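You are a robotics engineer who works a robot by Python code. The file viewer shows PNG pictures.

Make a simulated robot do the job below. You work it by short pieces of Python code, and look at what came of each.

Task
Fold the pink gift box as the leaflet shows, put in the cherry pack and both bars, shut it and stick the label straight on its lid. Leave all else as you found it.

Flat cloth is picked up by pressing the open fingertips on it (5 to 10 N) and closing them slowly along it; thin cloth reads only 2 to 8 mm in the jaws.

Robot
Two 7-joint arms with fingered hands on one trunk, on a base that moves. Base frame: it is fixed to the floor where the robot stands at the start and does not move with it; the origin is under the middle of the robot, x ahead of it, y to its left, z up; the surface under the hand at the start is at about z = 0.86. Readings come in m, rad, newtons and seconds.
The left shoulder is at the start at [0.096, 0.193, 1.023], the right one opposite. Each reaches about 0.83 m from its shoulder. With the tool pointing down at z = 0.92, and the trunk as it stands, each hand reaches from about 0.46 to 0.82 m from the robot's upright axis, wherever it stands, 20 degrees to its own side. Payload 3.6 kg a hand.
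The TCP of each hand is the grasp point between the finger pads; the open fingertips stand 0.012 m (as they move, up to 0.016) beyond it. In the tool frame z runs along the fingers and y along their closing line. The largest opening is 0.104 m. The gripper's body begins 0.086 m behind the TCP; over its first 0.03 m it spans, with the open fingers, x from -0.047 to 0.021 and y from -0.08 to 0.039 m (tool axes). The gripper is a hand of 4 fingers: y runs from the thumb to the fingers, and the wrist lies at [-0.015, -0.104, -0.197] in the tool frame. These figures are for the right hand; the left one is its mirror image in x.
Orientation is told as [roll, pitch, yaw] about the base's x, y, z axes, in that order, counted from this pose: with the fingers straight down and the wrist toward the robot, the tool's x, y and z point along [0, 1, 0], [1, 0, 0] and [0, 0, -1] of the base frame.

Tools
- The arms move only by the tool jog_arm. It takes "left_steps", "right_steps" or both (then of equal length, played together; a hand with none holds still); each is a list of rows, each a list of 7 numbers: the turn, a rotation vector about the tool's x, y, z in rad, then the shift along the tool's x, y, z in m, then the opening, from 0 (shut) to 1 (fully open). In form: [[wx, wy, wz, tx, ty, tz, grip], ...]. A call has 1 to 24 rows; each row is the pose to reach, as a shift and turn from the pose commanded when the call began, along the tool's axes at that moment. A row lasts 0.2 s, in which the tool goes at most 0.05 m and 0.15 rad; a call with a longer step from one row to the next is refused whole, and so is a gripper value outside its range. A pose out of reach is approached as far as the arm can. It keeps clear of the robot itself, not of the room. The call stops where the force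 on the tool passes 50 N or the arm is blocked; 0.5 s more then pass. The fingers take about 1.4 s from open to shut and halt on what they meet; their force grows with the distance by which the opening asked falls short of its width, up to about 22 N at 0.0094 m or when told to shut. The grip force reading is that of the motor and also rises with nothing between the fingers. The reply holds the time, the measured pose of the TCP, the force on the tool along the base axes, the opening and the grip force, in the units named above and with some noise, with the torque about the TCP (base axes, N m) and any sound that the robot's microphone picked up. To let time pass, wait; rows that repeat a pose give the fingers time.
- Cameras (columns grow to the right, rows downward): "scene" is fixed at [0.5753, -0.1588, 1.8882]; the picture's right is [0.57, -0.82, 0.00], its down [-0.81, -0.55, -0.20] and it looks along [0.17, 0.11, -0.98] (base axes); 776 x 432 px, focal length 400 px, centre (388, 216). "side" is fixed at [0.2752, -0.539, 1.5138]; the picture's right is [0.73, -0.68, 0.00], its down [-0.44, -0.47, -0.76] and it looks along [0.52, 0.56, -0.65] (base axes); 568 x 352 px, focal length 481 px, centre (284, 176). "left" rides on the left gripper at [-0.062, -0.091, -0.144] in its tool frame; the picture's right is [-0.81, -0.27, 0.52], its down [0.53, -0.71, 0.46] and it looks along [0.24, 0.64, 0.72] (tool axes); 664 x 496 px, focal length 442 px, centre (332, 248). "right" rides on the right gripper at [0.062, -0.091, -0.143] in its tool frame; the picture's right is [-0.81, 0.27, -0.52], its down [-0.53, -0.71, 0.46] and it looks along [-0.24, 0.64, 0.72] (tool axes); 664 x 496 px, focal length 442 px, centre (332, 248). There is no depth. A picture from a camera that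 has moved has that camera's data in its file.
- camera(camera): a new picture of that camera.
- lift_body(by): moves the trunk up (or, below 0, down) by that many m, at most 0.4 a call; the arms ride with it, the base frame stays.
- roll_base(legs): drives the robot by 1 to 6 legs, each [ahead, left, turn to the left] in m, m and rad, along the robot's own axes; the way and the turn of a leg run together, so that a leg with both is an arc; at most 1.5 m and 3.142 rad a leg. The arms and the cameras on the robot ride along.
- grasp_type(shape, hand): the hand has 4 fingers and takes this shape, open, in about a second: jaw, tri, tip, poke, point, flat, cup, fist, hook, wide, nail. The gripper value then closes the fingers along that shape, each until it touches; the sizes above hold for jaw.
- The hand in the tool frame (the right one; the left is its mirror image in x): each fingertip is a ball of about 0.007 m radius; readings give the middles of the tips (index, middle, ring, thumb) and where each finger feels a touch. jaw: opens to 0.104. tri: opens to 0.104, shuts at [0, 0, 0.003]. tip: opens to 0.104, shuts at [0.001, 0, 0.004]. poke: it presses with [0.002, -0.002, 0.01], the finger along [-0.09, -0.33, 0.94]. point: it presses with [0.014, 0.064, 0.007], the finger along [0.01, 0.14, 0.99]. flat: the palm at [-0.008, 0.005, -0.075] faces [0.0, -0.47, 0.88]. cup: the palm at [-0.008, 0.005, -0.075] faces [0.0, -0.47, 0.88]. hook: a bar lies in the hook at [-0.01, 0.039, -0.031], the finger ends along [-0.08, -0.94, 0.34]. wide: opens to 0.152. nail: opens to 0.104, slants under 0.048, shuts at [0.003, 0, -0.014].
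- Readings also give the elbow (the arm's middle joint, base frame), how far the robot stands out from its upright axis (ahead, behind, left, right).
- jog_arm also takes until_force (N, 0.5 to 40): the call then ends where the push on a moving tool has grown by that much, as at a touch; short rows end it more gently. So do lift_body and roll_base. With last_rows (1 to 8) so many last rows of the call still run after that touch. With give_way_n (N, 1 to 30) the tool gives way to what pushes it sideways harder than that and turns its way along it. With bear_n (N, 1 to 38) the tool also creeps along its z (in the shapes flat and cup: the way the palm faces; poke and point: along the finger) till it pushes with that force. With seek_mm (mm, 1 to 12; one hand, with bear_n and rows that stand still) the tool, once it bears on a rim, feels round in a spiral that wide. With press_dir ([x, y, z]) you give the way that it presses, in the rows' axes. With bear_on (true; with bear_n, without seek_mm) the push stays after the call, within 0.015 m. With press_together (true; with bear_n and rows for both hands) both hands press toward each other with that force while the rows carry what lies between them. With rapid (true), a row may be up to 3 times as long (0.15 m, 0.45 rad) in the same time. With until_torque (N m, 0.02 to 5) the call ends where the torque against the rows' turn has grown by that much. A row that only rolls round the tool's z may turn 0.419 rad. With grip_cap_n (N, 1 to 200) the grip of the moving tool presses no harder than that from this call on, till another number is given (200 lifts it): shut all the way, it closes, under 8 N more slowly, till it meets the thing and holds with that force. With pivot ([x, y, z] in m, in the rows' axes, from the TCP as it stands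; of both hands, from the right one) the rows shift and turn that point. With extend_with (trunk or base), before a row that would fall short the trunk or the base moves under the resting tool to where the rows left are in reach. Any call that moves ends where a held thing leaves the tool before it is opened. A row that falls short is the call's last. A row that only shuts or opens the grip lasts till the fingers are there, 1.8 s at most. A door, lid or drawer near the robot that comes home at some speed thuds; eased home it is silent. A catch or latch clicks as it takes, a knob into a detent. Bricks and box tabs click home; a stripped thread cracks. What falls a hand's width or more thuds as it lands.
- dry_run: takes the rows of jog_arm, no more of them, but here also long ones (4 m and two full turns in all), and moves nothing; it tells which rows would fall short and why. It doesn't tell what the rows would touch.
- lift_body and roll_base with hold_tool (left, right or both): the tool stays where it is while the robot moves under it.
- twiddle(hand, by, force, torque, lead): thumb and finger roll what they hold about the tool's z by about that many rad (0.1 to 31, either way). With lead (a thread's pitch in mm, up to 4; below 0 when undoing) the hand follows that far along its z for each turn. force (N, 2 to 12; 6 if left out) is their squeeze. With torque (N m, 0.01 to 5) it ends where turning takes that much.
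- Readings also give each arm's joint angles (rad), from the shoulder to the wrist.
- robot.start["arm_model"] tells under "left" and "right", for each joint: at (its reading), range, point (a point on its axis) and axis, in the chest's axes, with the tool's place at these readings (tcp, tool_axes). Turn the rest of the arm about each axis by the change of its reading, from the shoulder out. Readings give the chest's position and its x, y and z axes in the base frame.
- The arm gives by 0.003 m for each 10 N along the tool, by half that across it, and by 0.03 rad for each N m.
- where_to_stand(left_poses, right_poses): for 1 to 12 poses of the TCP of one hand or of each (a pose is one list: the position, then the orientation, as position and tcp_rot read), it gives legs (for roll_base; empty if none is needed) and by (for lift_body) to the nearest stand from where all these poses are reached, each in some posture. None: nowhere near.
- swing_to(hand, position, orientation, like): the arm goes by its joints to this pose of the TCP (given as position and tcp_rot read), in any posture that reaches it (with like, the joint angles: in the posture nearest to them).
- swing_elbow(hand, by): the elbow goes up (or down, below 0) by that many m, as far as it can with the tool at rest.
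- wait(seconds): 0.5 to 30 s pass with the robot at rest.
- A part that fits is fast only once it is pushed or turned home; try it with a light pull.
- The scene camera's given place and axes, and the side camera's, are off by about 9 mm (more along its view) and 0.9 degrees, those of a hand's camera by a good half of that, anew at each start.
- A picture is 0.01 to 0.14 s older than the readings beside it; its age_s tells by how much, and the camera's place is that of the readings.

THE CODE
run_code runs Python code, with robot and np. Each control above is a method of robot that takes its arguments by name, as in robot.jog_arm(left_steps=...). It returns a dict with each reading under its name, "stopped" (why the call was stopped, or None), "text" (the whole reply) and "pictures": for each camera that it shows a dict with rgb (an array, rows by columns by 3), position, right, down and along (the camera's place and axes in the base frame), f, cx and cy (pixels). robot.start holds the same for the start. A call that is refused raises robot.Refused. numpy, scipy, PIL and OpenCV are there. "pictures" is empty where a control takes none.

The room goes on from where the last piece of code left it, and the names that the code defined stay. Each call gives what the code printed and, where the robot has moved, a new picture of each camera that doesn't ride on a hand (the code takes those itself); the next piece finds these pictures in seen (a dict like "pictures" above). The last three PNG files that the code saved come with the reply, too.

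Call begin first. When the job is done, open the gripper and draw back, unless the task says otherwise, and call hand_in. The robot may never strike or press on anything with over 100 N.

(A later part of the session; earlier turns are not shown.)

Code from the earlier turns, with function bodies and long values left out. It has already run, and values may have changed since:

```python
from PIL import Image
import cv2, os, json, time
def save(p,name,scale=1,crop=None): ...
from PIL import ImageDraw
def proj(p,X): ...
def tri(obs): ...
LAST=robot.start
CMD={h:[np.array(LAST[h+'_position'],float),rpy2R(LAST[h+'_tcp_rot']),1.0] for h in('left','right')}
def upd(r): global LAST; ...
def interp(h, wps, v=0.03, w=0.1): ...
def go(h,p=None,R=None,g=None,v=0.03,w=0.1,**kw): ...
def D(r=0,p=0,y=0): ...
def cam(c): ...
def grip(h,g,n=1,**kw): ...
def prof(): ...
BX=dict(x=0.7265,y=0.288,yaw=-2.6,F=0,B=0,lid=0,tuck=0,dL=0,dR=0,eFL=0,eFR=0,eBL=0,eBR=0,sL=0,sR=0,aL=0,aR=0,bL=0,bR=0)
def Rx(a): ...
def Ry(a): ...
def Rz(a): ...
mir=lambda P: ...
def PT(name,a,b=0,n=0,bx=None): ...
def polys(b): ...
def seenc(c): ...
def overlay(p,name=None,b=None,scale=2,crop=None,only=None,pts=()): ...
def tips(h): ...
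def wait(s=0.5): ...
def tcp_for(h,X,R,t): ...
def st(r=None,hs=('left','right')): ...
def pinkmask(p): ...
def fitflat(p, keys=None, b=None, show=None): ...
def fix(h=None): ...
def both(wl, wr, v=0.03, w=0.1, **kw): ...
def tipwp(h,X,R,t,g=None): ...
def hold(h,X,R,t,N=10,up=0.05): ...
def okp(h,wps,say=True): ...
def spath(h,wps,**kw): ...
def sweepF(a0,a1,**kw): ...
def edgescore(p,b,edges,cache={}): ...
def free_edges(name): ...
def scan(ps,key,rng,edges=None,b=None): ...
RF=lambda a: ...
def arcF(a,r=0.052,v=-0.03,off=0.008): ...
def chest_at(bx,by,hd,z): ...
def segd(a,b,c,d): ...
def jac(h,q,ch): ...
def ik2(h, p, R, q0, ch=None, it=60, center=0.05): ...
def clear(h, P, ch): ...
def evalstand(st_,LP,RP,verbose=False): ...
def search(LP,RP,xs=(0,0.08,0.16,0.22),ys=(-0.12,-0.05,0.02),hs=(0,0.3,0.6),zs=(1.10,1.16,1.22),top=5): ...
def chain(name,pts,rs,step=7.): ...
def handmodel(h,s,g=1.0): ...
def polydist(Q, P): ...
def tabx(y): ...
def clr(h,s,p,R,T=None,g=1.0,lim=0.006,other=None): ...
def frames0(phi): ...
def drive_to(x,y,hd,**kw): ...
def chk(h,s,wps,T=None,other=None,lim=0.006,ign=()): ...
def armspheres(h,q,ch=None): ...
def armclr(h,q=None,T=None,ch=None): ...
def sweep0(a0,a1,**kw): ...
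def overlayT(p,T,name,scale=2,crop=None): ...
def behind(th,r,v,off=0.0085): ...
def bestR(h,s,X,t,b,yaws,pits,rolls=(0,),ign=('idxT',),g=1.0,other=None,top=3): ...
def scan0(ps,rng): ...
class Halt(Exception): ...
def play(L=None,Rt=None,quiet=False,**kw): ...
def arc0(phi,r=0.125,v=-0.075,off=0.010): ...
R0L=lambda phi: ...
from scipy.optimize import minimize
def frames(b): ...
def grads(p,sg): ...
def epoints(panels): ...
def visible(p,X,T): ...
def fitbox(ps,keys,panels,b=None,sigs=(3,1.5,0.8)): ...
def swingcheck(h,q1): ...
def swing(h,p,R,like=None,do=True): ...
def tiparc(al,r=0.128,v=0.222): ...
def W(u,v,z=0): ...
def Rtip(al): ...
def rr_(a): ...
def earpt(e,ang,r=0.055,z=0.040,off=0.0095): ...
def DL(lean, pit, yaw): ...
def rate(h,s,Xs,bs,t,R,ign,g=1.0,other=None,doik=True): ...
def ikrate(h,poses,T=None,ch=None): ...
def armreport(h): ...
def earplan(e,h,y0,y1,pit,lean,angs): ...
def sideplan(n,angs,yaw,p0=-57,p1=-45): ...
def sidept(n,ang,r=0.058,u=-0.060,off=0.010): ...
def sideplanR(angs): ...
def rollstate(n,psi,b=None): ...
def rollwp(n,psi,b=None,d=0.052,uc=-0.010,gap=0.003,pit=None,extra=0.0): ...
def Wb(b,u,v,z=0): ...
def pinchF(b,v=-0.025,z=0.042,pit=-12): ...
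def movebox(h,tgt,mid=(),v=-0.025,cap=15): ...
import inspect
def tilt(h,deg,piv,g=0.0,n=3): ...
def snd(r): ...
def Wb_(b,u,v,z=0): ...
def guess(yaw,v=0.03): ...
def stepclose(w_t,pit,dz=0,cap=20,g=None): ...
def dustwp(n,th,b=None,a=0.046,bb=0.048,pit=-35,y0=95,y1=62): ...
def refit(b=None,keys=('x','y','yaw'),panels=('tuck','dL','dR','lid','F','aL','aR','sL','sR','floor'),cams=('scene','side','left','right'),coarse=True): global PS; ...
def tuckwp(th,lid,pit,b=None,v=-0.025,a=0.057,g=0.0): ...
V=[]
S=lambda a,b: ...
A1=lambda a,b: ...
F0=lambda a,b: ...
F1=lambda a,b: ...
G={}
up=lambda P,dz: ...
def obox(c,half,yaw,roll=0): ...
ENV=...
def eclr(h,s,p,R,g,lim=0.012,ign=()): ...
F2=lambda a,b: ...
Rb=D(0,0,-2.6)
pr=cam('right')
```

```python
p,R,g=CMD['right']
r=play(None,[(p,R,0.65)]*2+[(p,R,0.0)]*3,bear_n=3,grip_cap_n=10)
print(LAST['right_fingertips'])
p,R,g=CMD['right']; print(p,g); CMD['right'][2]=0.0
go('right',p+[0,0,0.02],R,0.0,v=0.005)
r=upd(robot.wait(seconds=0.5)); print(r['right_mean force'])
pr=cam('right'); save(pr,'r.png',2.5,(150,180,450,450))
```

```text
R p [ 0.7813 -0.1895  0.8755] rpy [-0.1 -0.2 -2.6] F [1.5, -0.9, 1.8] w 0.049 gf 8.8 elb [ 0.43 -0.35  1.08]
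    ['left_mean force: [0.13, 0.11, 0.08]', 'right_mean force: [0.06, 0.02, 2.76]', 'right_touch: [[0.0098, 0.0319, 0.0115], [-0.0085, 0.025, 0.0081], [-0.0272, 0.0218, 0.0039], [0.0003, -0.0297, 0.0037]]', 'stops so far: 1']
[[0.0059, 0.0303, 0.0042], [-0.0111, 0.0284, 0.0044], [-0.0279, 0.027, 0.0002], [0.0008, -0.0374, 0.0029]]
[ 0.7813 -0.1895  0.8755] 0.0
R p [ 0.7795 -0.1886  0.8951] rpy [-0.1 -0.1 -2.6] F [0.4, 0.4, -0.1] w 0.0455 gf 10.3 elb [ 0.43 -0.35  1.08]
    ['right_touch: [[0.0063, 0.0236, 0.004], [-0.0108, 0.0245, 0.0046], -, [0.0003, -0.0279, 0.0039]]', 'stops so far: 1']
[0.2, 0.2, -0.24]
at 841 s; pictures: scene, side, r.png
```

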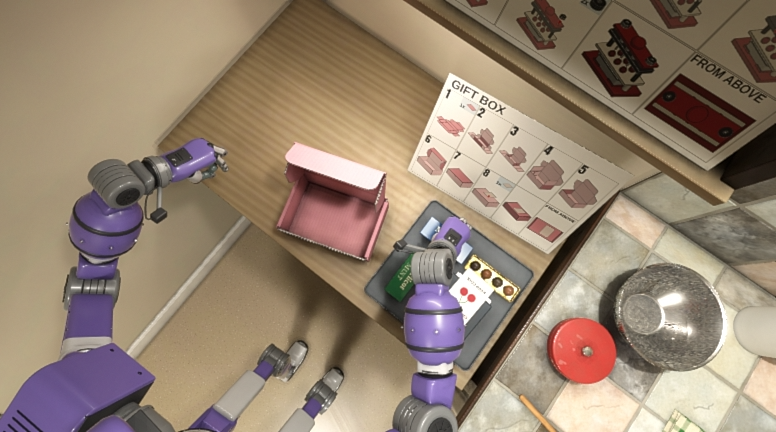

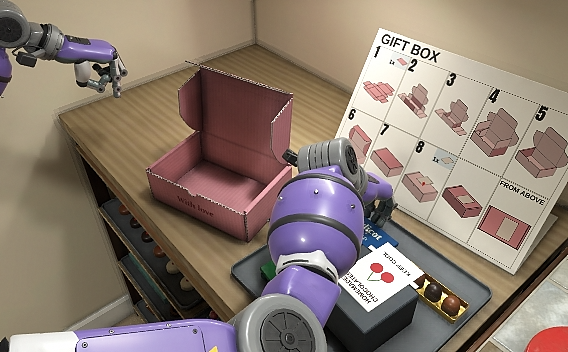

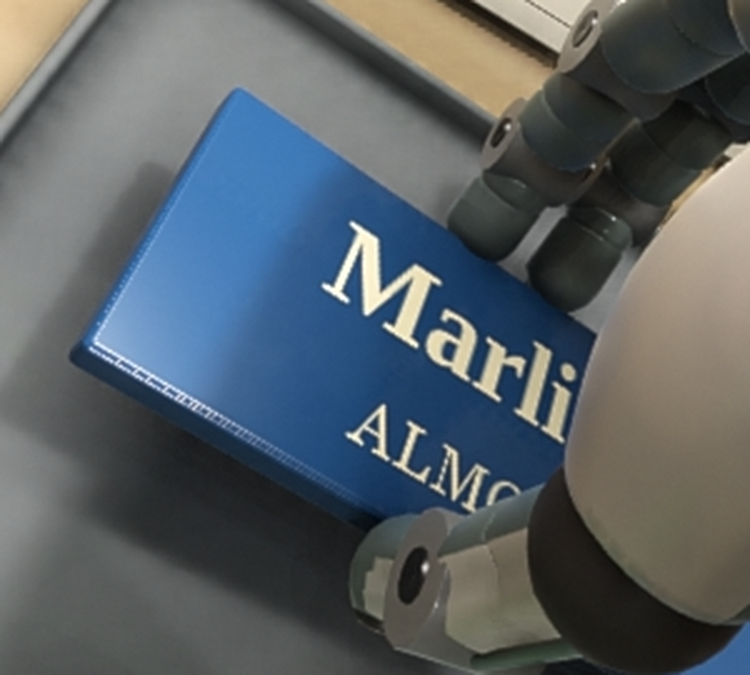

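```python
Rx_=D(0,0,BX['yaw'])
p,R,g=CMD['right']
w1=[(np.array([0.775,-0.185,0.985]),R,0.0),(np.array([0.66,-0.16,0.99]),D(0,0,8),0.0),(W(-0.075,-0.11,0.12),Rx_,0.0),(W(-0.07,0.009,0.12),Rx_,0.0),(W(-0.004,0.009,0.11),Rx_,0.0)]
def chkg(h,wps,g,lim=0.012): 
    worst={}
    for p,R,_ in interp(h,wps,0.008,0.05):
        for k,v in list(clr(h,'jaw',p,R,BX,g,lim).items()): worst[k]=min(worst.get(k,99),v)
    return worst
print(chkg('right',w1,0.45)); 
for u in (-0.008,-0.004,0.0): print(u,clr('right','jaw',W(u,0.009,0.014),Rx_,BX,0.58,0.012),clr('right','jaw',W(u,0.009,0.06),Rx_,BX,0.58,0.012))
spath('right',w1,v=0.015,w=0.05); print(LAST['right_joint angles'])
pr=cam('right'); overlay(pr,'r.png',scale=1.3)
```

```text
{}
-0.008 {'floor:idxT': 2, 'floor:mid2': 9, 'floor:midT': 2, 'floor:ringT': 5, 'floor:th2': 11, 'floor:thT': 3, 'F:th': 12, 'F:th2': 12, 'table:idxT': 5, 'table:mid2': 12, 'table:midT': 5, 'table:ringT': 8, 'table:thT': 6} {}
-0.004 {'floor:idxT': 2, 'floor:mid2': 9, 'floor:midT': 2, 'floor:ringT': 5, 'floor:th2': 11, 'floor:thT': 3, 'table:idxT': 5, 'table:mid2': 12, 'table:midT': 5, 'table:ringT': 8, 'table:thT': 6} {}
0.0 {'floor:idxT': 2, 'floor:mid2': 9, 'floor:midT': 2, 'floor:ringT': 5, 'floor:th2': 11, 'floor:thT': 3, 'table:idxT': 5, 'table:mid2': 12, 'table:midT': 5, 'table:ringT': 8, 'table:thT': 6} {}
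L p [0.599  0.3118 1.0183] rpy [ -0.5 -12.  -11.9] F [-0.7, 0.4, -0.9] w 0.0001 gf 0.1 elb [0.23 0.37 1.02]
R p [ 0.7121 -0.1703  0.9872] rpy [-0.1 -0.5  2.9] F [0.3, 0.4, 0.7] w 0.0223 gf 0.1 elb [ 0.42 -0.39  1.1 ]
    ['stops so far: 1', 'stopped in row 12 (right hand): the held thing left the tool; the commanded pose is now the measured one']
Traceback (most recent call last):
  File "code156", line 11, in <module>
    spath('right',w1,v=0.015,w=0.05); print(LAST['right_joint angles'])
    ~~~~~^^^^^^^^^^^^^^^^^^^^^^^^^^^
  File "code37", line 12, in spath
    return path(h,wps,**kw)
  File "code4", line 57, in path
    return play(ps,None,**kw) if h=='left' else play(None,ps,**kw)
                                                ~~~~^^^^^^^^^^^^^^
  File "code55", line 21, in play
    if bad: st(r);raise Halt('move cut short')
                  ^^^^^^^^^^^^^^^^^^^^^^^^^^^^
Halt: move cut short
at 844 s; pictures: scene, side
```

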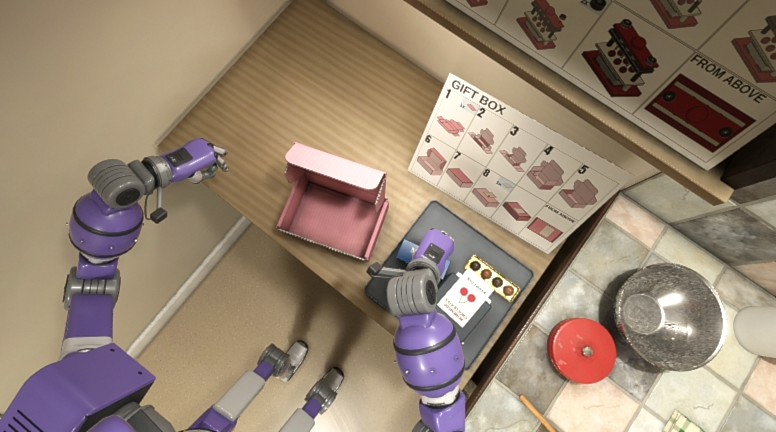

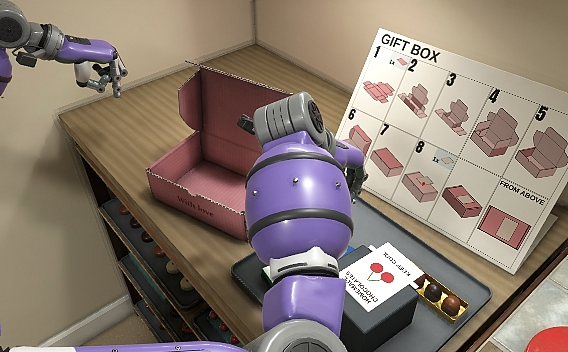

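```python
print(snd(LAST))
pr=cam('right'); save(pr,'a.png',1.3)
spath('right',[(np.array([0.66,-0.27,1.08]),D(0,8,8),0.8)],v=0.025)
wait(0.5); pr=cam('right'); V.append(pr); save(pr,'r.png',1.5)
sc=cam('scene'); save(sc,'b.png',6,(350,190,510,330))
```

```text
['stopped in row 12 (right hand): the held thing left the tool; the commanded pose is now the measured one']
R p [ 0.6596 -0.2731  1.0815] rpy [0.3 7.9 8.1] F [0.4, -0.1, -0.4] w 0.0582 gf 0.1 elb [ 0.39 -0.45  1.15]
    ['stops so far: 1']
at 847 s; pictures: scene, side, a.png, r.png, b.png
```

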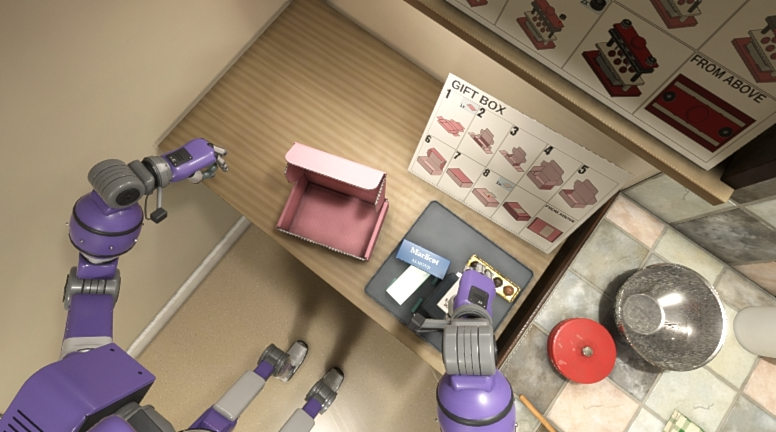

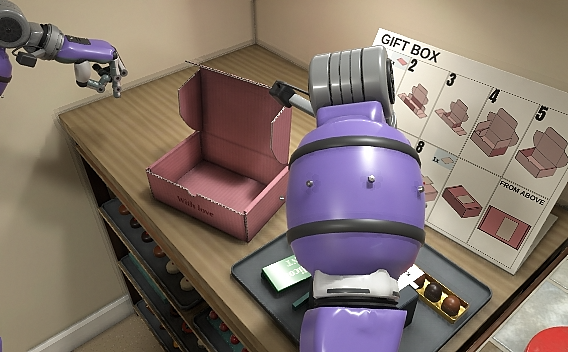

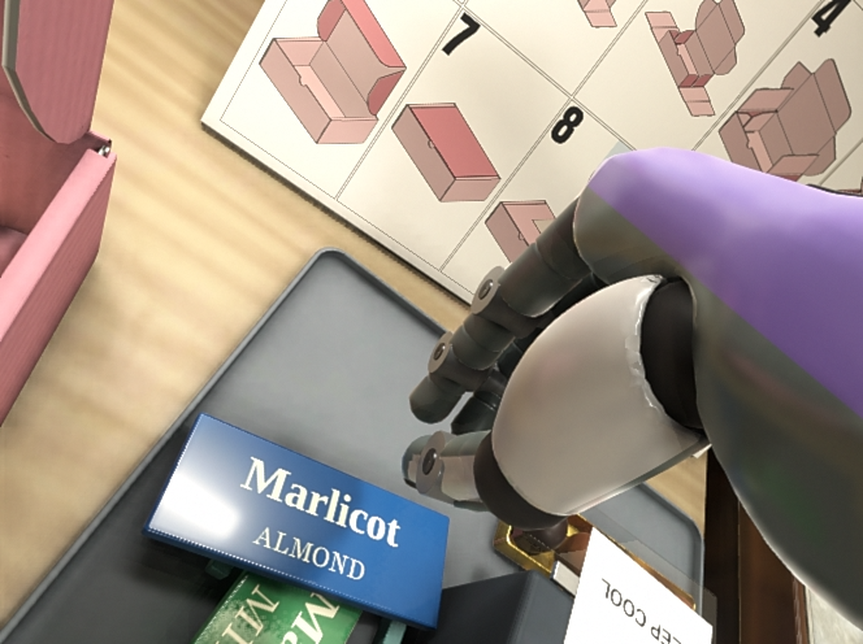

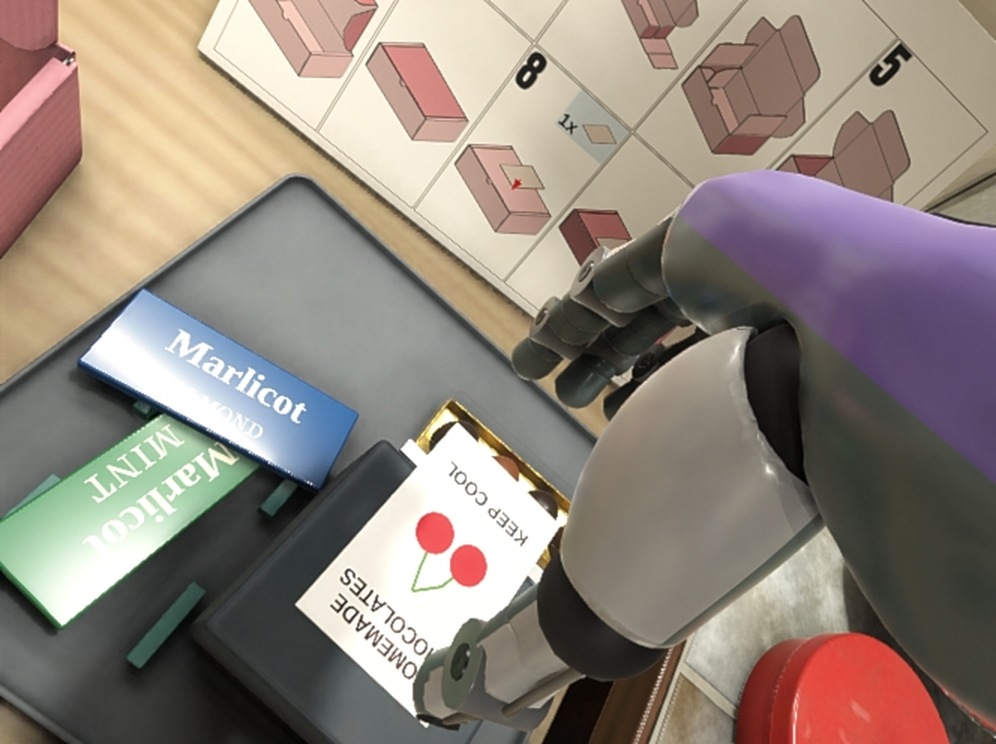

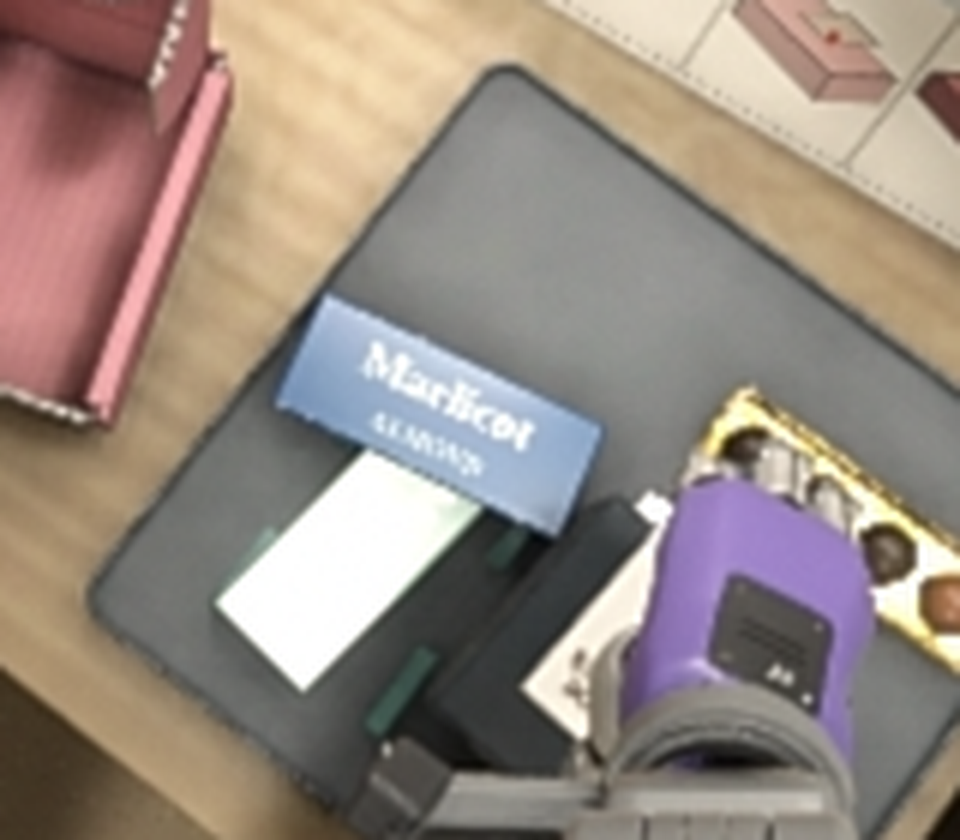

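```python
spath('right',[(np.array([0.62,-0.235,1.00]),D(0,-8,25),0.8)],v=0.025); print(armclr('right'))
wait(0.5); pr=cam('right'); V.append(pr); save(pr,'r.png',1.5)
save(cam('side'),'s.png',5,(220,200,380,330))
```

```text
R p [ 0.6201 -0.2373  0.9994] rpy [-0.1 -8.1 24.9] F [0.4, 1.0, 0.5] w 0.0847 gf 0.1 elb [ 0.31 -0.5   1.1 ]
    ['stops so far: 1']
('disp', 185)
at 849 s; pictures: scene, side, r.png, s.png
```

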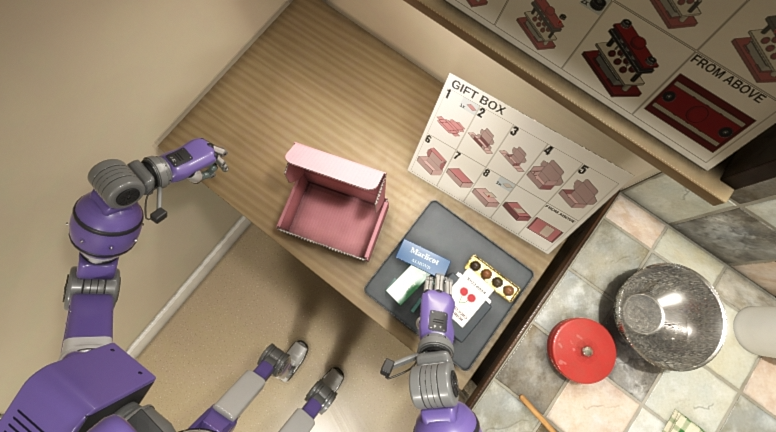

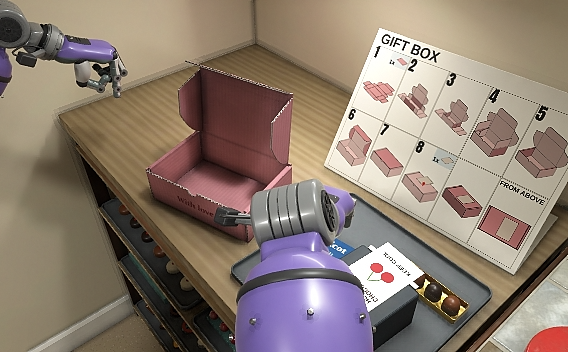

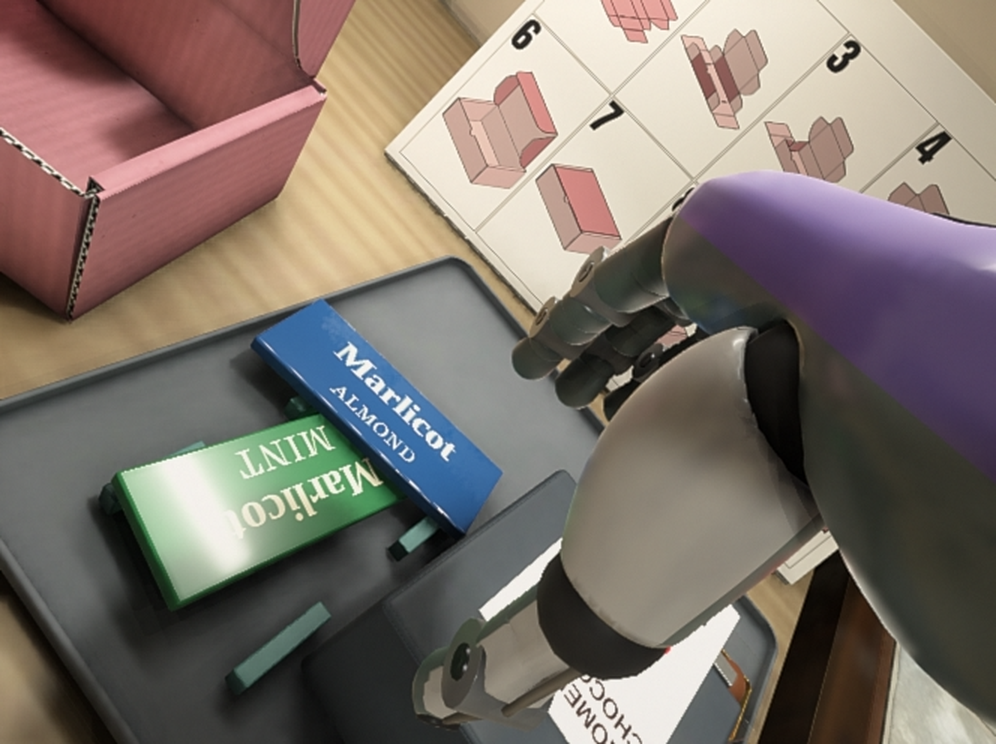

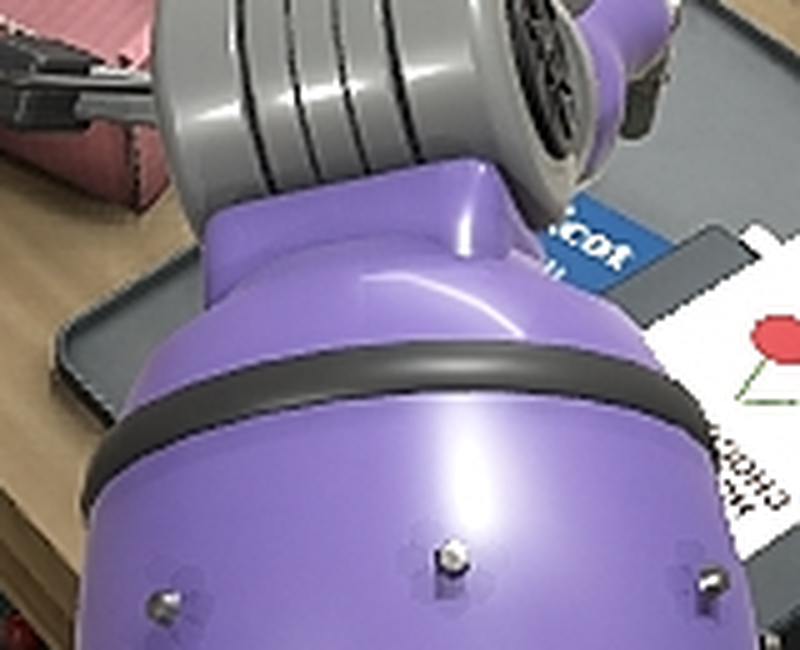

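```python
F3=lambda a,b:(V[3],a/1.5,b/1.5); F4=lambda a,b:(V[4],a/1.5,b/1.5); S=lambda a,b:(sc,350+a/6,190+b/6)
pts={'fl':[F3(143,288),F4(321,298),S(326,292)],'nl':[F3(80,359),F4(256,337),S(277,402)],'nr':[F3(320,487),F4(465,531),S(560,537)],'fr':[F3(359,413),F4(502,473),S(604,428)],
'g nl':[F4(117,473),S(216,604)],'g nr':[F3(61,625),F4(171,603),S(302,692)],'rib2 near':[F3(133,659),F4(238,681)],'rib2 far':[F3(199,587),F4(325,608)]}
for k,o in pts.items():
    X,e=tri(o); G[k]=X; print(k,X.round(4),np.round(e,1))
c=np.mean([G[k] for k in('fl','nl','nr','fr')],0); ew=(G['fl']+G['fr']-G['nl']-G['nr'])/2; el=(G['fl']+G['nl']-G['fr']-G['nr'])/2
print(c.round(4),ew.round(4),el.round(4),np.linalg.norm(ew),np.linalg.norm(el),np.degrees(np.arctan2(-el[0],el[1])))
```

```text
fl [ 0.7175 -0.1097  0.8843] [0.5 0.7 0.2]
nl [ 0.6674 -0.119   0.8908] [2.1 1.6 0.4]
nr [ 0.6886 -0.2448  0.8882] [1.6 2.2 1. ]
fr [ 0.7377 -0.2368  0.8816] [1.3 1.2 0.5]
g nl [ 0.5847 -0.1466  0.8933] [0.4 0.1]
g nr [ 0.5769 -0.1938  0.8848] [3.3 3.  0.8]
rib2 near [ 0.5827 -0.2262  0.8705] [0.6 0.8]
rib2 far [ 0.6206 -0.2279  0.8764] [0.5 0.5]
[ 0.7028 -0.1776  0.8862] [ 0.0496  0.0086 -0.0066] [-0.0207  0.1265  0.0026] 0.05076638905762465 0.1281884031586914 9.296967345894359
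at 849 s; pictures: none, as the robot has not moved
```

```python
def cub(c,rpy,dims):
    R=Rz(rpy[2])@Ry(rpy[1])@Rx(rpy[0]); h=np.array(dims)/2
    C=np.array([[i,j,k] for k in(1,-1) for i,j in((1,1),(-1,1),(-1,-1),(1,-1))])*h
    return np.array(c)+C@R.T,R
def drawcub(p,x,dims,name,scale=2,crop=None):
    C,R=cub(x[:3],x[3:],dims); im=Image.fromarray(p['rgb'].astype(np.uint8));crop=crop or(0,0,im.width,im.height);im=im.crop(crop);im=im.resize((int(im.width*scale),int(im.height*scale)),Image.BICUBIC);d=ImageDraw.Draw(im,'RGBA')
    uv=(proj(p,C)-crop[:2])*scale
    for a,b in [(0,1),(1,2),(2,3),(3,0),(4,5),(5,6),(6,7),(7,4),(0,4),(1,5),(2,6),(3,7)]: d.line([tuple(uv[a]),tuple(uv[b])],fill=(255,0,0,170) if max(a,b)<4 else (255,255,0,130),width=1)
    im.save(name)
def fitcub(ps,x,dims,sigs=(2,1,0.7),free=range(6)):
    x=np.array(x,float); sc_=np.array([1000,1000,1000,1,1,1.]); free=list(free); t=np.linspace(0.08,0.92,22)[:,None]
    def edges(x,p):
        C,R=cub(x[:3],x[3:],dims); E=[]; o=np.array(p['position'])
        for a in range(4):
            b=(a+1)%4; n=(C[a]+C[b])/2-C[:4].mean(0)
            E.append((a+4,b+4) if n@(o-C[a])>0 else (a,b))   # silhouette edges only
        return E
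    ES=[edges(x,p) for p in ps]
    for sg in sigs:
        Gs=[grads(p,sg) for p in ps]
        def f(y):
            xx=x.copy(); xx[free]=y/sc_[free]; C,R=cub(xx[:3],xx[3:],dims); tot=0
            for p,g,E in zip(ps,Gs,ES):
                uvc=proj(p,C)
                for a,b in E:
                    uv=(uvc[a]+(uvc[b]-uvc[a])*t-0.5).astype(np.float32); d=uvc[b]-uvc[a]; d/=np.linalg.norm(d)
                    gx=cv2.remap(np.ascontiguousarray(g[...,:3]),uv[None,:,0],uv[None,:,1],cv2.INTER_LINEAR)[0];gy=cv2.remap(np.ascontiguousarray(g[...,3:]),uv[None,:,0],uv[None,:,1],cv2.INTER_LINEAR)[0]
                    tot-=np.sqrt(np.linalg.norm(-gx*d[1]+gy*d[0],axis=1)+0.5).sum()
            return tot
        y=x[free]*sc_[free]
        y=minimize(f,y,method='Nelder-Mead',options=dict(initial_simplex=np.r_[[y],y+np.eye(len(y))*sg],xatol=0.05,fatol=0.05,maxfev=400)).x
        x[free]=y/sc_[free]
    return x
Rb=D(0,7,9.4)
spath('right',[(np.array([0.70,-0.175,0.99]),Rb,0.68),(np.array([0.7015,-0.169,0.92]),Rb,0.68)],v=0.02)
wait(0.5); pr=cam('right'); V.append(pr)
BD=(0.05,0.13,0.008)
xb=fitcub([V[3],V[4],pr],[0.7025,-0.1776,0.882,1,7,9.3],BD); print(xb.round(4))
drawcub(pr,xb,BD,'r.png',2.5,(100,200,480,496)); drawcub(V[4],xb,BD,'a.png',4,(140,180,360,380))
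```

```text
R p [ 0.7008 -0.1707  0.9198] rpy [-0.2  7.1  9.5] F [0.0, 0.2, 0.5] w 0.0708 gf 0.1 elb [ 0.41 -0.38  1.08]
    ['stops so far: 1']
[ 0.7056 -0.1768  0.8778  2.7984  6.0867 10.6895]
at 852 s; pictures: scene, side, r.png, a.png
```

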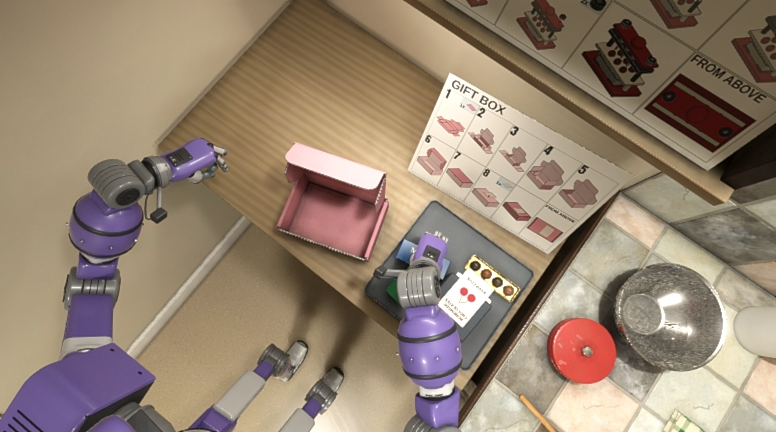

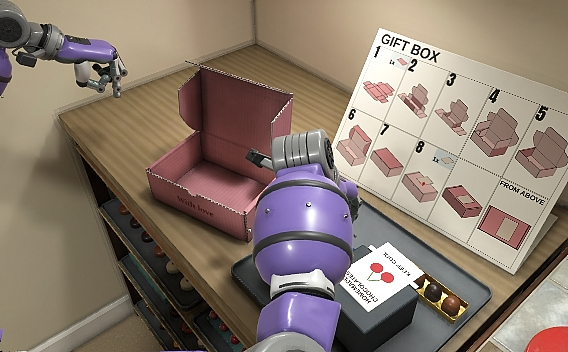

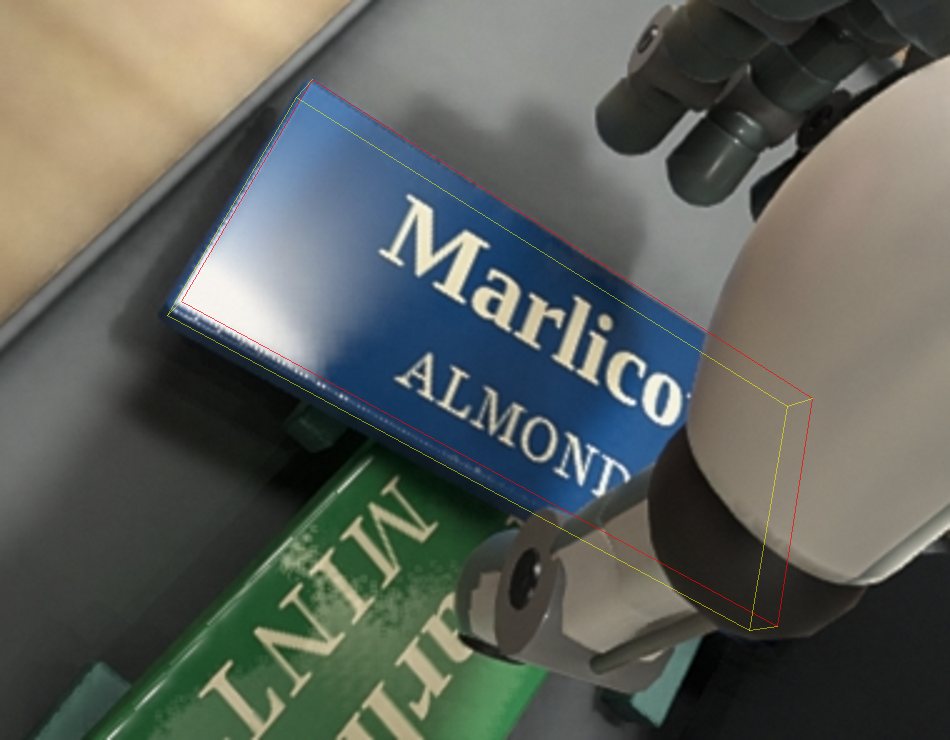

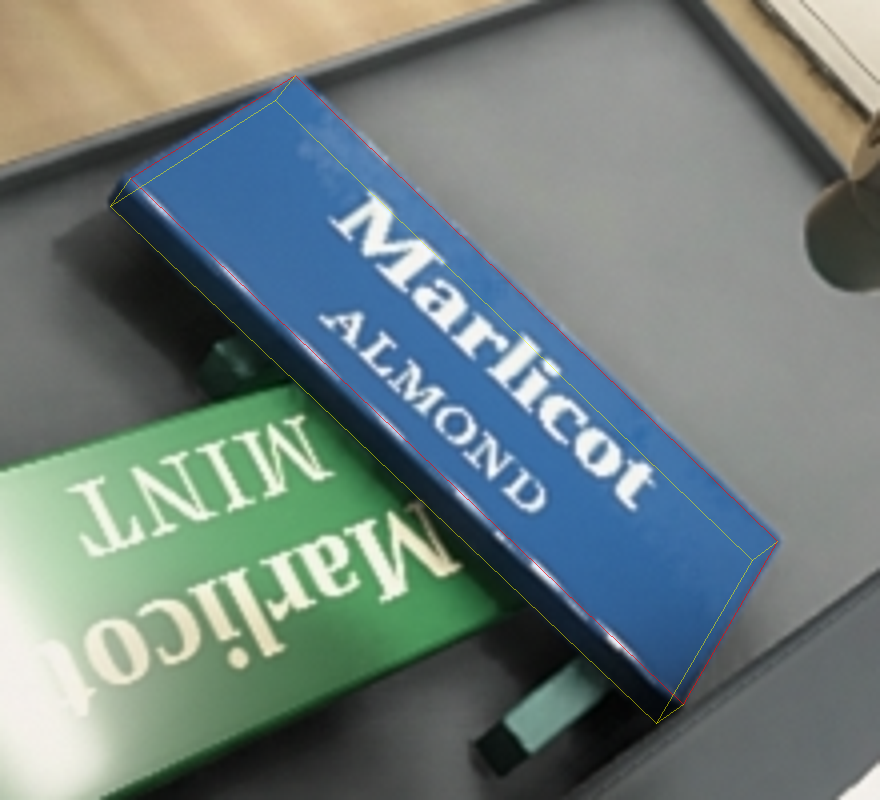

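```python
from scipy.optimize import least_squares
def fitlines(obs,x,dims,free=range(6),fd=()):
    # obs: (pic, cornerA, cornerB, u, v): pixel lies on the projected edge A-B
    x=np.array(x,float); free=list(free); dims=np.array(dims,float); fd=list(fd)
    def f(y):
        xx=x.copy(); xx[free]=y[:len(free)]; dd=dims.copy(); dd[fd]=y[len(free):]; C,R=cub(xx[:3],xx[3:],dd); r=[]
        for p,a,b,u,v in obs:
            A,B=proj(p,C[a]),proj(p,C[b]); d=(B-A)/np.linalg.norm(B-A); r.append(d[0]*(v-A[1])-d[1]*(u-A[0]))
        return np.array(r)
    y0=np.r_[x[free],dims[fd]]
    s=least_squares(f,y0,x_scale=np.r_[np.array([.001,.001,.001,1,1,1])[free],[.001]*len(fd)]); x[free]=s.x[:len(free)]; dims[fd]=s.x[len(free):]
    return x,dims,np.round(s.fun,1)
# corners: 0 far-left,1 near-left,2 near-right,3 far-right (top); 4..7 bottom
c5=lambda u,v:(100+u/2.5,200+v/2.5); c4=lambda u,v:(140+u/4,180+v/4); c3=lambda u,v:(u/1.5,v/1.5)
obs=[(V[5],0,3,*c5(330,89)),(V[5],0,3,*c5(700,324)),(V[5],5,6,*c5(180,334)),(V[5],5,6,*c5(455,510)),(V[5],4,5,*c5(285,110)),(V[5],4,5,*c5(172,295)),
 (V[4],0,3,*c4(320,93)),(V[4],0,3,*c4(765,524)),(V[4],5,6,*c4(125,224)),(V[4],5,6,*c4(640,706)),(V[4],0,1,*c4(280,81)),(V[4],0,1,*c4(145,164)),(V[4],2,3,*c4(772,557)),(V[4],2,3,*c4(695,695)),
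 (V[3],0,3,*c3(150,291)),(V[3],0,3,*c3(352,409)),(V[3],5,6,*c3(85,370)),(V[3],5,6,*c3(310,487)),(V[3],0,1,*c3(135,296)),(V[3],0,1,*c3(85,352)),(V[3],2,3,*c3(355,421)),(V[3],2,3,*c3(326,481))]
xb,dd,res=fitlines(obs,[0.7025,-0.1776,0.882,1,3,9.3],BD); print(xb.round(4),res)
xb2,dd,res=fitlines(obs,[0.7025,-0.1776,0.882,1,3,9.3],BD,fd=(0,1,2)); print(xb2.round(4),dd.round(4),res)
drawcub(pr,xb,BD,'r.png',2.5,(100,200,480,496))
```

```text
[ 0.702  -0.1771  0.8823  1.276   2.8039  9.4761] [-1.3 -2.1 -0.9  7.8  2.1  0.9  0.5  1.5 -0.9 -1.4 -1.  -1.  -1.3  1.  -1.3 -0.6 -2.  -3.1 -1.8 -1.2 -0.7  0.6]
[ 0.703  -0.177   0.8813  1.1977  5.5096  9.4059] [0.0557 0.1312 0.0022] [ 0.4 -0.8 -2.3  6.2  1.2 -0.  -1.   0.   0.4 -0.3  0.4 -0.4 -0.8  1.   0.4  0.8 -2.7 -4.  -0.9 -0.9 -0.7  0.3]
at 852 s; pictures: r.png
```

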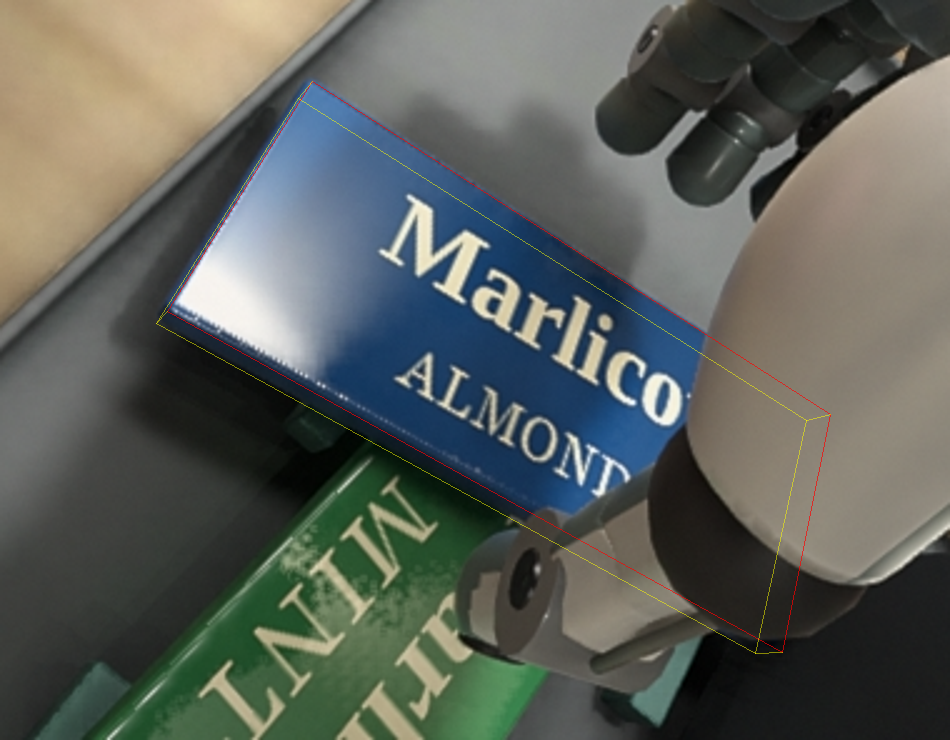

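```python
Rb=D(0,2,9.4); elv=Rz(9.4)@[0,1,0]
Pc=xb[:3]-elv*0.010
Pt=Pc-Rb@[0,0,0.004]
ENV.pop('blue'); print(Pt,eclr('right','jaw',Pt,Rb,0.64,ign=('green',)))
spath('right',[(Pt+[0,0,0.018],Rb,0.64)],v=0.01,quiet=True)
go('right',Pt-[0,0,0.001],Rb,0.64,v=0.002,until_force=2.0)
pr=cam('right'); drawcub(pr,xb,BD,'r.png',2.5,(100,160,480,456)); print(LAST['right_fingertips'])
```

```text
[ 0.7037 -0.1869  0.8863] {'tray:idxT': 10, 'tray:midT': 10}
R p [ 0.7033 -0.1884  0.8862] rpy [0.2 2.2 9.5] F [0.1, -0.1, 0.9] w 0.0669 gf 0.0 elb [ 0.39 -0.4   1.06]
    ['right_touch: [-, -, -, [0.0041, -0.0457, 0.0112]]', 'stops so far: 1']
[[0.0064, 0.0398, 0.0039], [-0.011, 0.0397, 0.0035], [-0.0281, 0.0406, 0.0001], [-0.0004, -0.0404, 0.0033]]
at 855 s; pictures: scene, side, r.png
```

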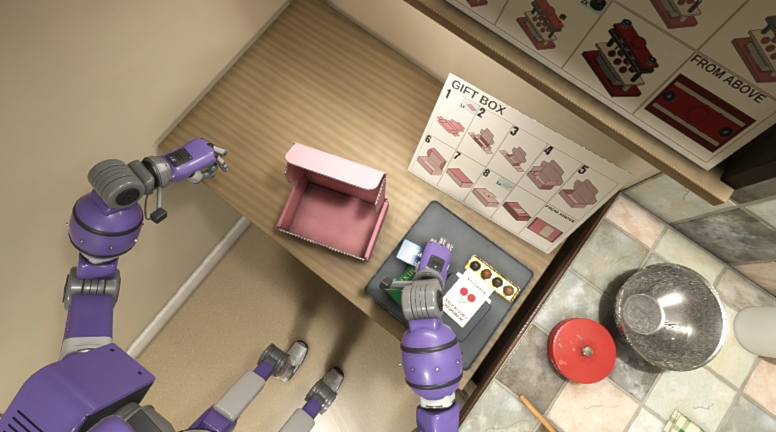

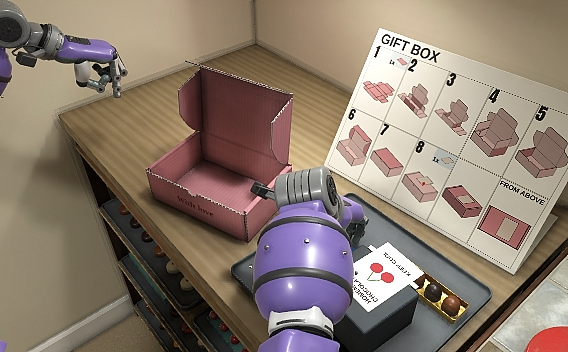

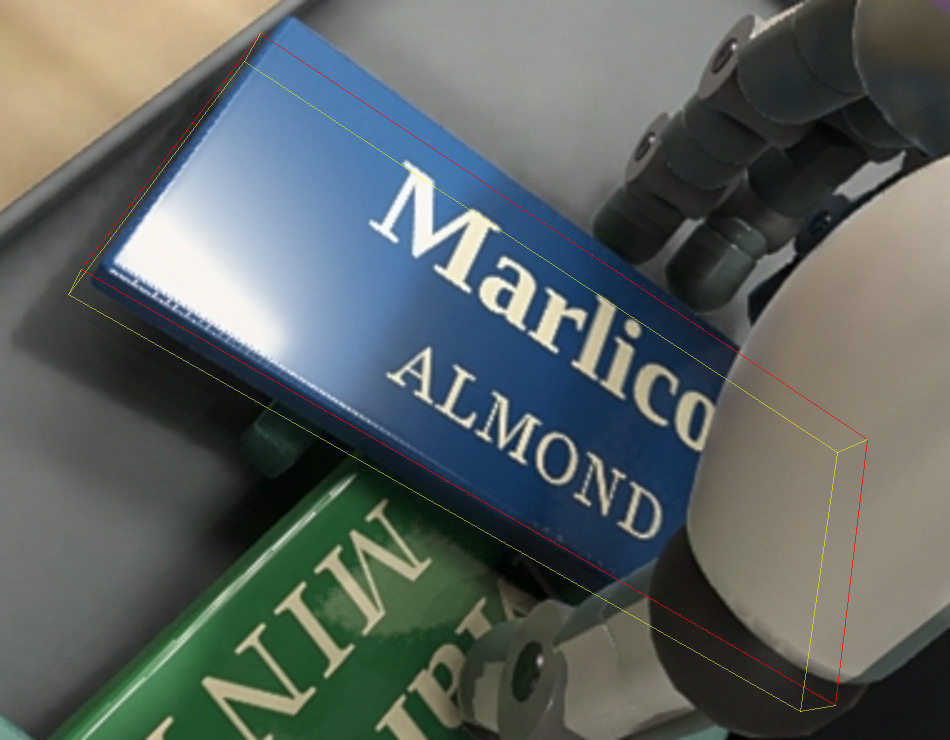

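```python
p,R,g=CMD['right']
go('right',p+[0.001,0,0.0012],R,0.64,quiet=True)
grip('right',0.0,2,grip_cap_n=9); print(LAST['right_fingertips'])
p,R,g=CMD['right']
go('right',p+[0.002,0,0.012],R,0.0,v=0.004)
p1=cam('right'); 
r=upd(robot.wait(seconds=5)); print(r['right_mean force'],r['right_grip_width'],r['right_touch'],r['stopped'])
p2=cam('right')
save(p1,'a.png',2.5,(100,160,480,456)); save(p2,'b.png',2.5,(100,160,480,456))
```

```text
R p [ 0.7049 -0.1895  0.8874] rpy [-0.1  2.2  9.6] F [-0.7, -1.4, 1.3] w 0.0452 gf 9.1 elb [ 0.39 -0.4   1.06]
    ['left_mean force: [-0.06, -0.08, 0.05]', 'right_mean force: [-0.31, -0.3, 1.85]', 'right_touch: [[0.0064, 0.0231, 0.0046], [-0.0113, 0.0216, 0.004], [-0.0275, 0.0201, 0.0033], [-0.0008, -0.0309, 0.0036]]', 'stops so far: 1']
[[0.0059, 0.028, 0.0033], [-0.0107, 0.0269, 0.0044], [-0.0278, 0.0257, 0.0006], [0.0004, -0.0344, 0.0031]]
R p [ 0.7069 -0.189   0.8988] rpy [-0.1  2.1  9.5] F [-0.3, -0.7, -1.5] w 0.0452 gf 9.2 elb [ 0.39 -0.4   1.06]
    ['right_touch: [[0.0065, 0.0233, 0.004], [-0.0105, 0.0226, 0.0039], [-0.0268, 0.0206, 0.0028], [-0.0007, -0.0291, 0.0029]]', 'stops so far: 1']
[-0.03, -0.04, -0.6] 0.0441 [[0.0059, 0.0226, 0.0047], [-0.0109, 0.0221, 0.005], [-0.027, 0.022, 0.0037], [-0.0015, -0.0294, 0.0025]] None
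at 864 s; pictures: scene, side, a.png, b.png
```

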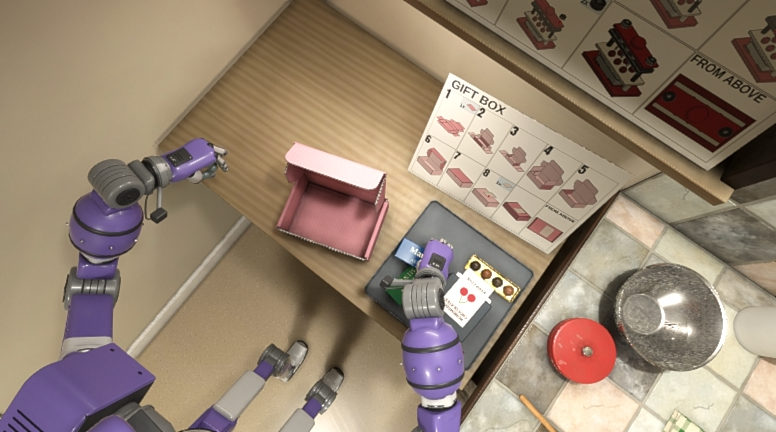

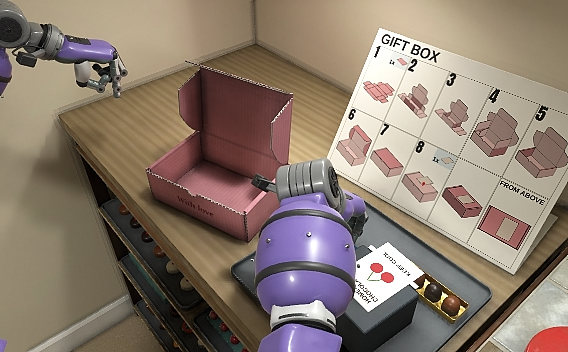

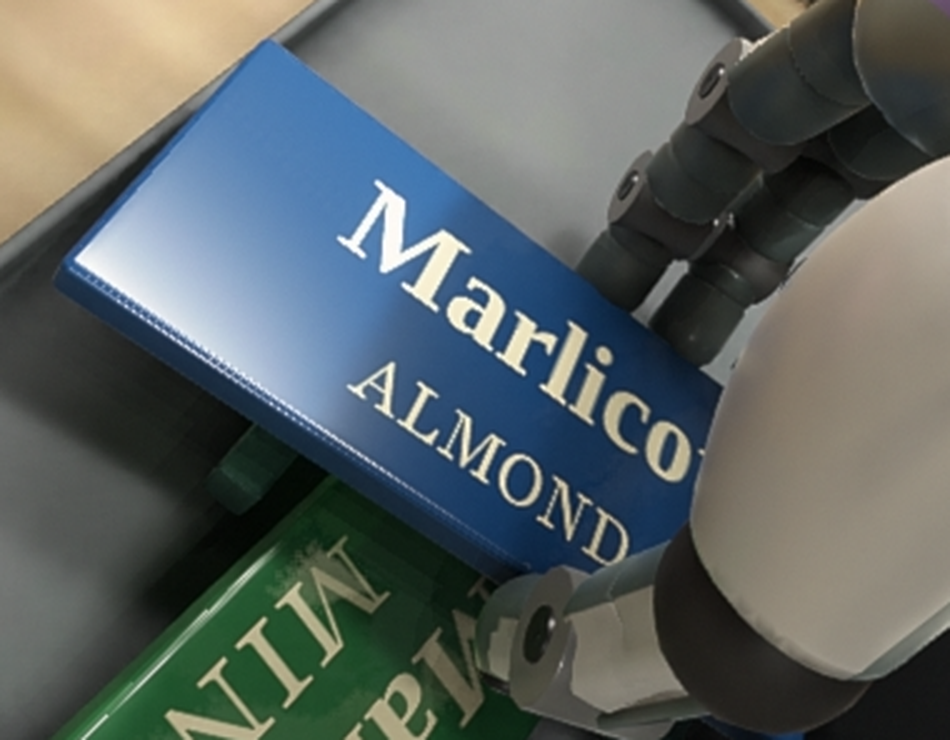

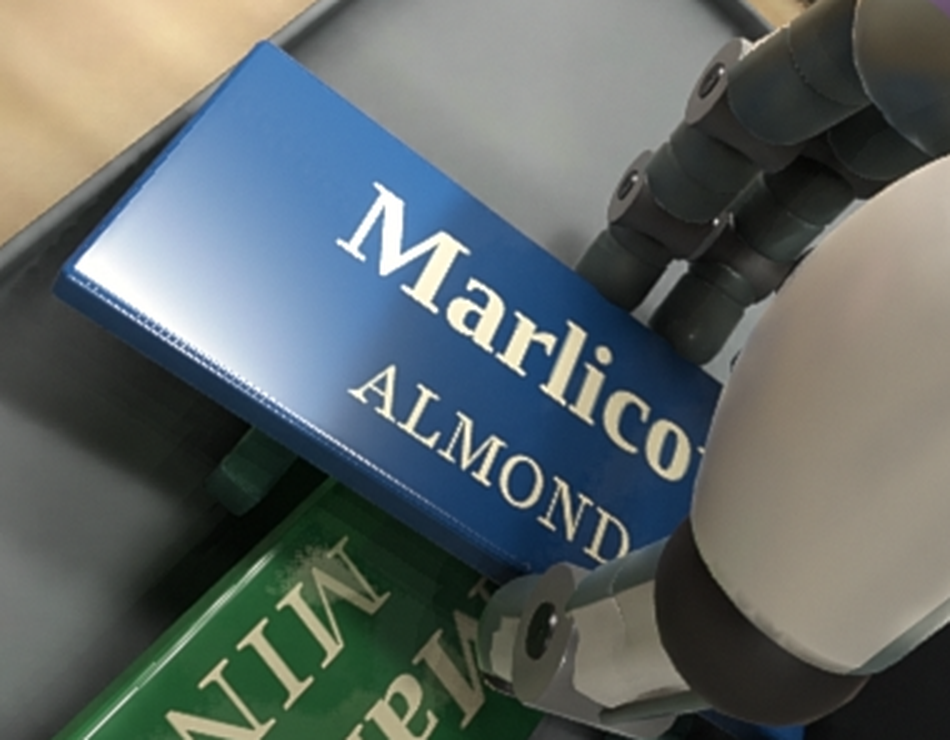

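```python
Rx_=D(0,0,BX['yaw'])
p,R,g=CMD['right']
w1=[(np.array([0.70,-0.175,0.93]),R,0.0),(np.array([0.655,-0.165,0.965]),D(0,1,12),0.0),(W(-0.068,-0.11,0.105),Rx_,0.0),(W(-0.06,-0.01,0.105),Rx_,0.0),(W(-0.002,-0.010,0.10),Rx_,0.0),(W(0.0,-0.010,0.028),Rx_,0.0)]
print(chkg('right',w1,0.45))
spath('right',w1,v=0.02,w=0.05); print(LAST['right_joint angles'])
go('right',W(0,-0.010,0.004),Rx_,0.0,v=0.002,until_force=2.0)
pr=cam('right'); overlay(pr,'r.png',scale=1.3); print(LAST['right_fingertips'])
```

```text
{}
R p [0.6689 0.0552 0.8904] rpy [ 0.2  0.1 15.1] F [-0.1, 0.0, -0.8] w 0.0441 gf 8.4 elb [ 0.43 -0.24  1.06]
    ['right_touch: [[0.0061, 0.0229, 0.0036], [-0.0097, 0.0231, 0.0037], [-0.027, 0.0219, 0.0055], [-0.0009, -0.029, 0.0042]]', 'stops so far: 1']
[1.422, 0.04, -1.185, 1.356, 0.435, -1.33, 0.897]
R p [0.6654 0.0542 0.8755] rpy [ 0.2  0.  15.2] F [0.6, -0.3, 1.1] w 0.044 gf 9.2 elb [ 0.43 -0.24  1.05]
    ['right_touch: [[0.0055, 0.0224, 0.004], [-0.0116, 0.0233, 0.0049], [-0.0268, 0.022, 0.0038], [-0.0009, -0.0282, 0.003]]', 'stops so far: 1', "stopped in row 10 (right hand): the force on the tool changed by as much as was asked; the commanded pose now lies on the row's line, as far along as the tool got"]
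[[0.0059, 0.028, 0.0033], [-0.0107, 0.0274, 0.0043], [-0.0272, 0.0248, -0.0005], [-0.0012, -0.0345, 0.0022]]
at 872 s; pictures: scene, side, r.png
```

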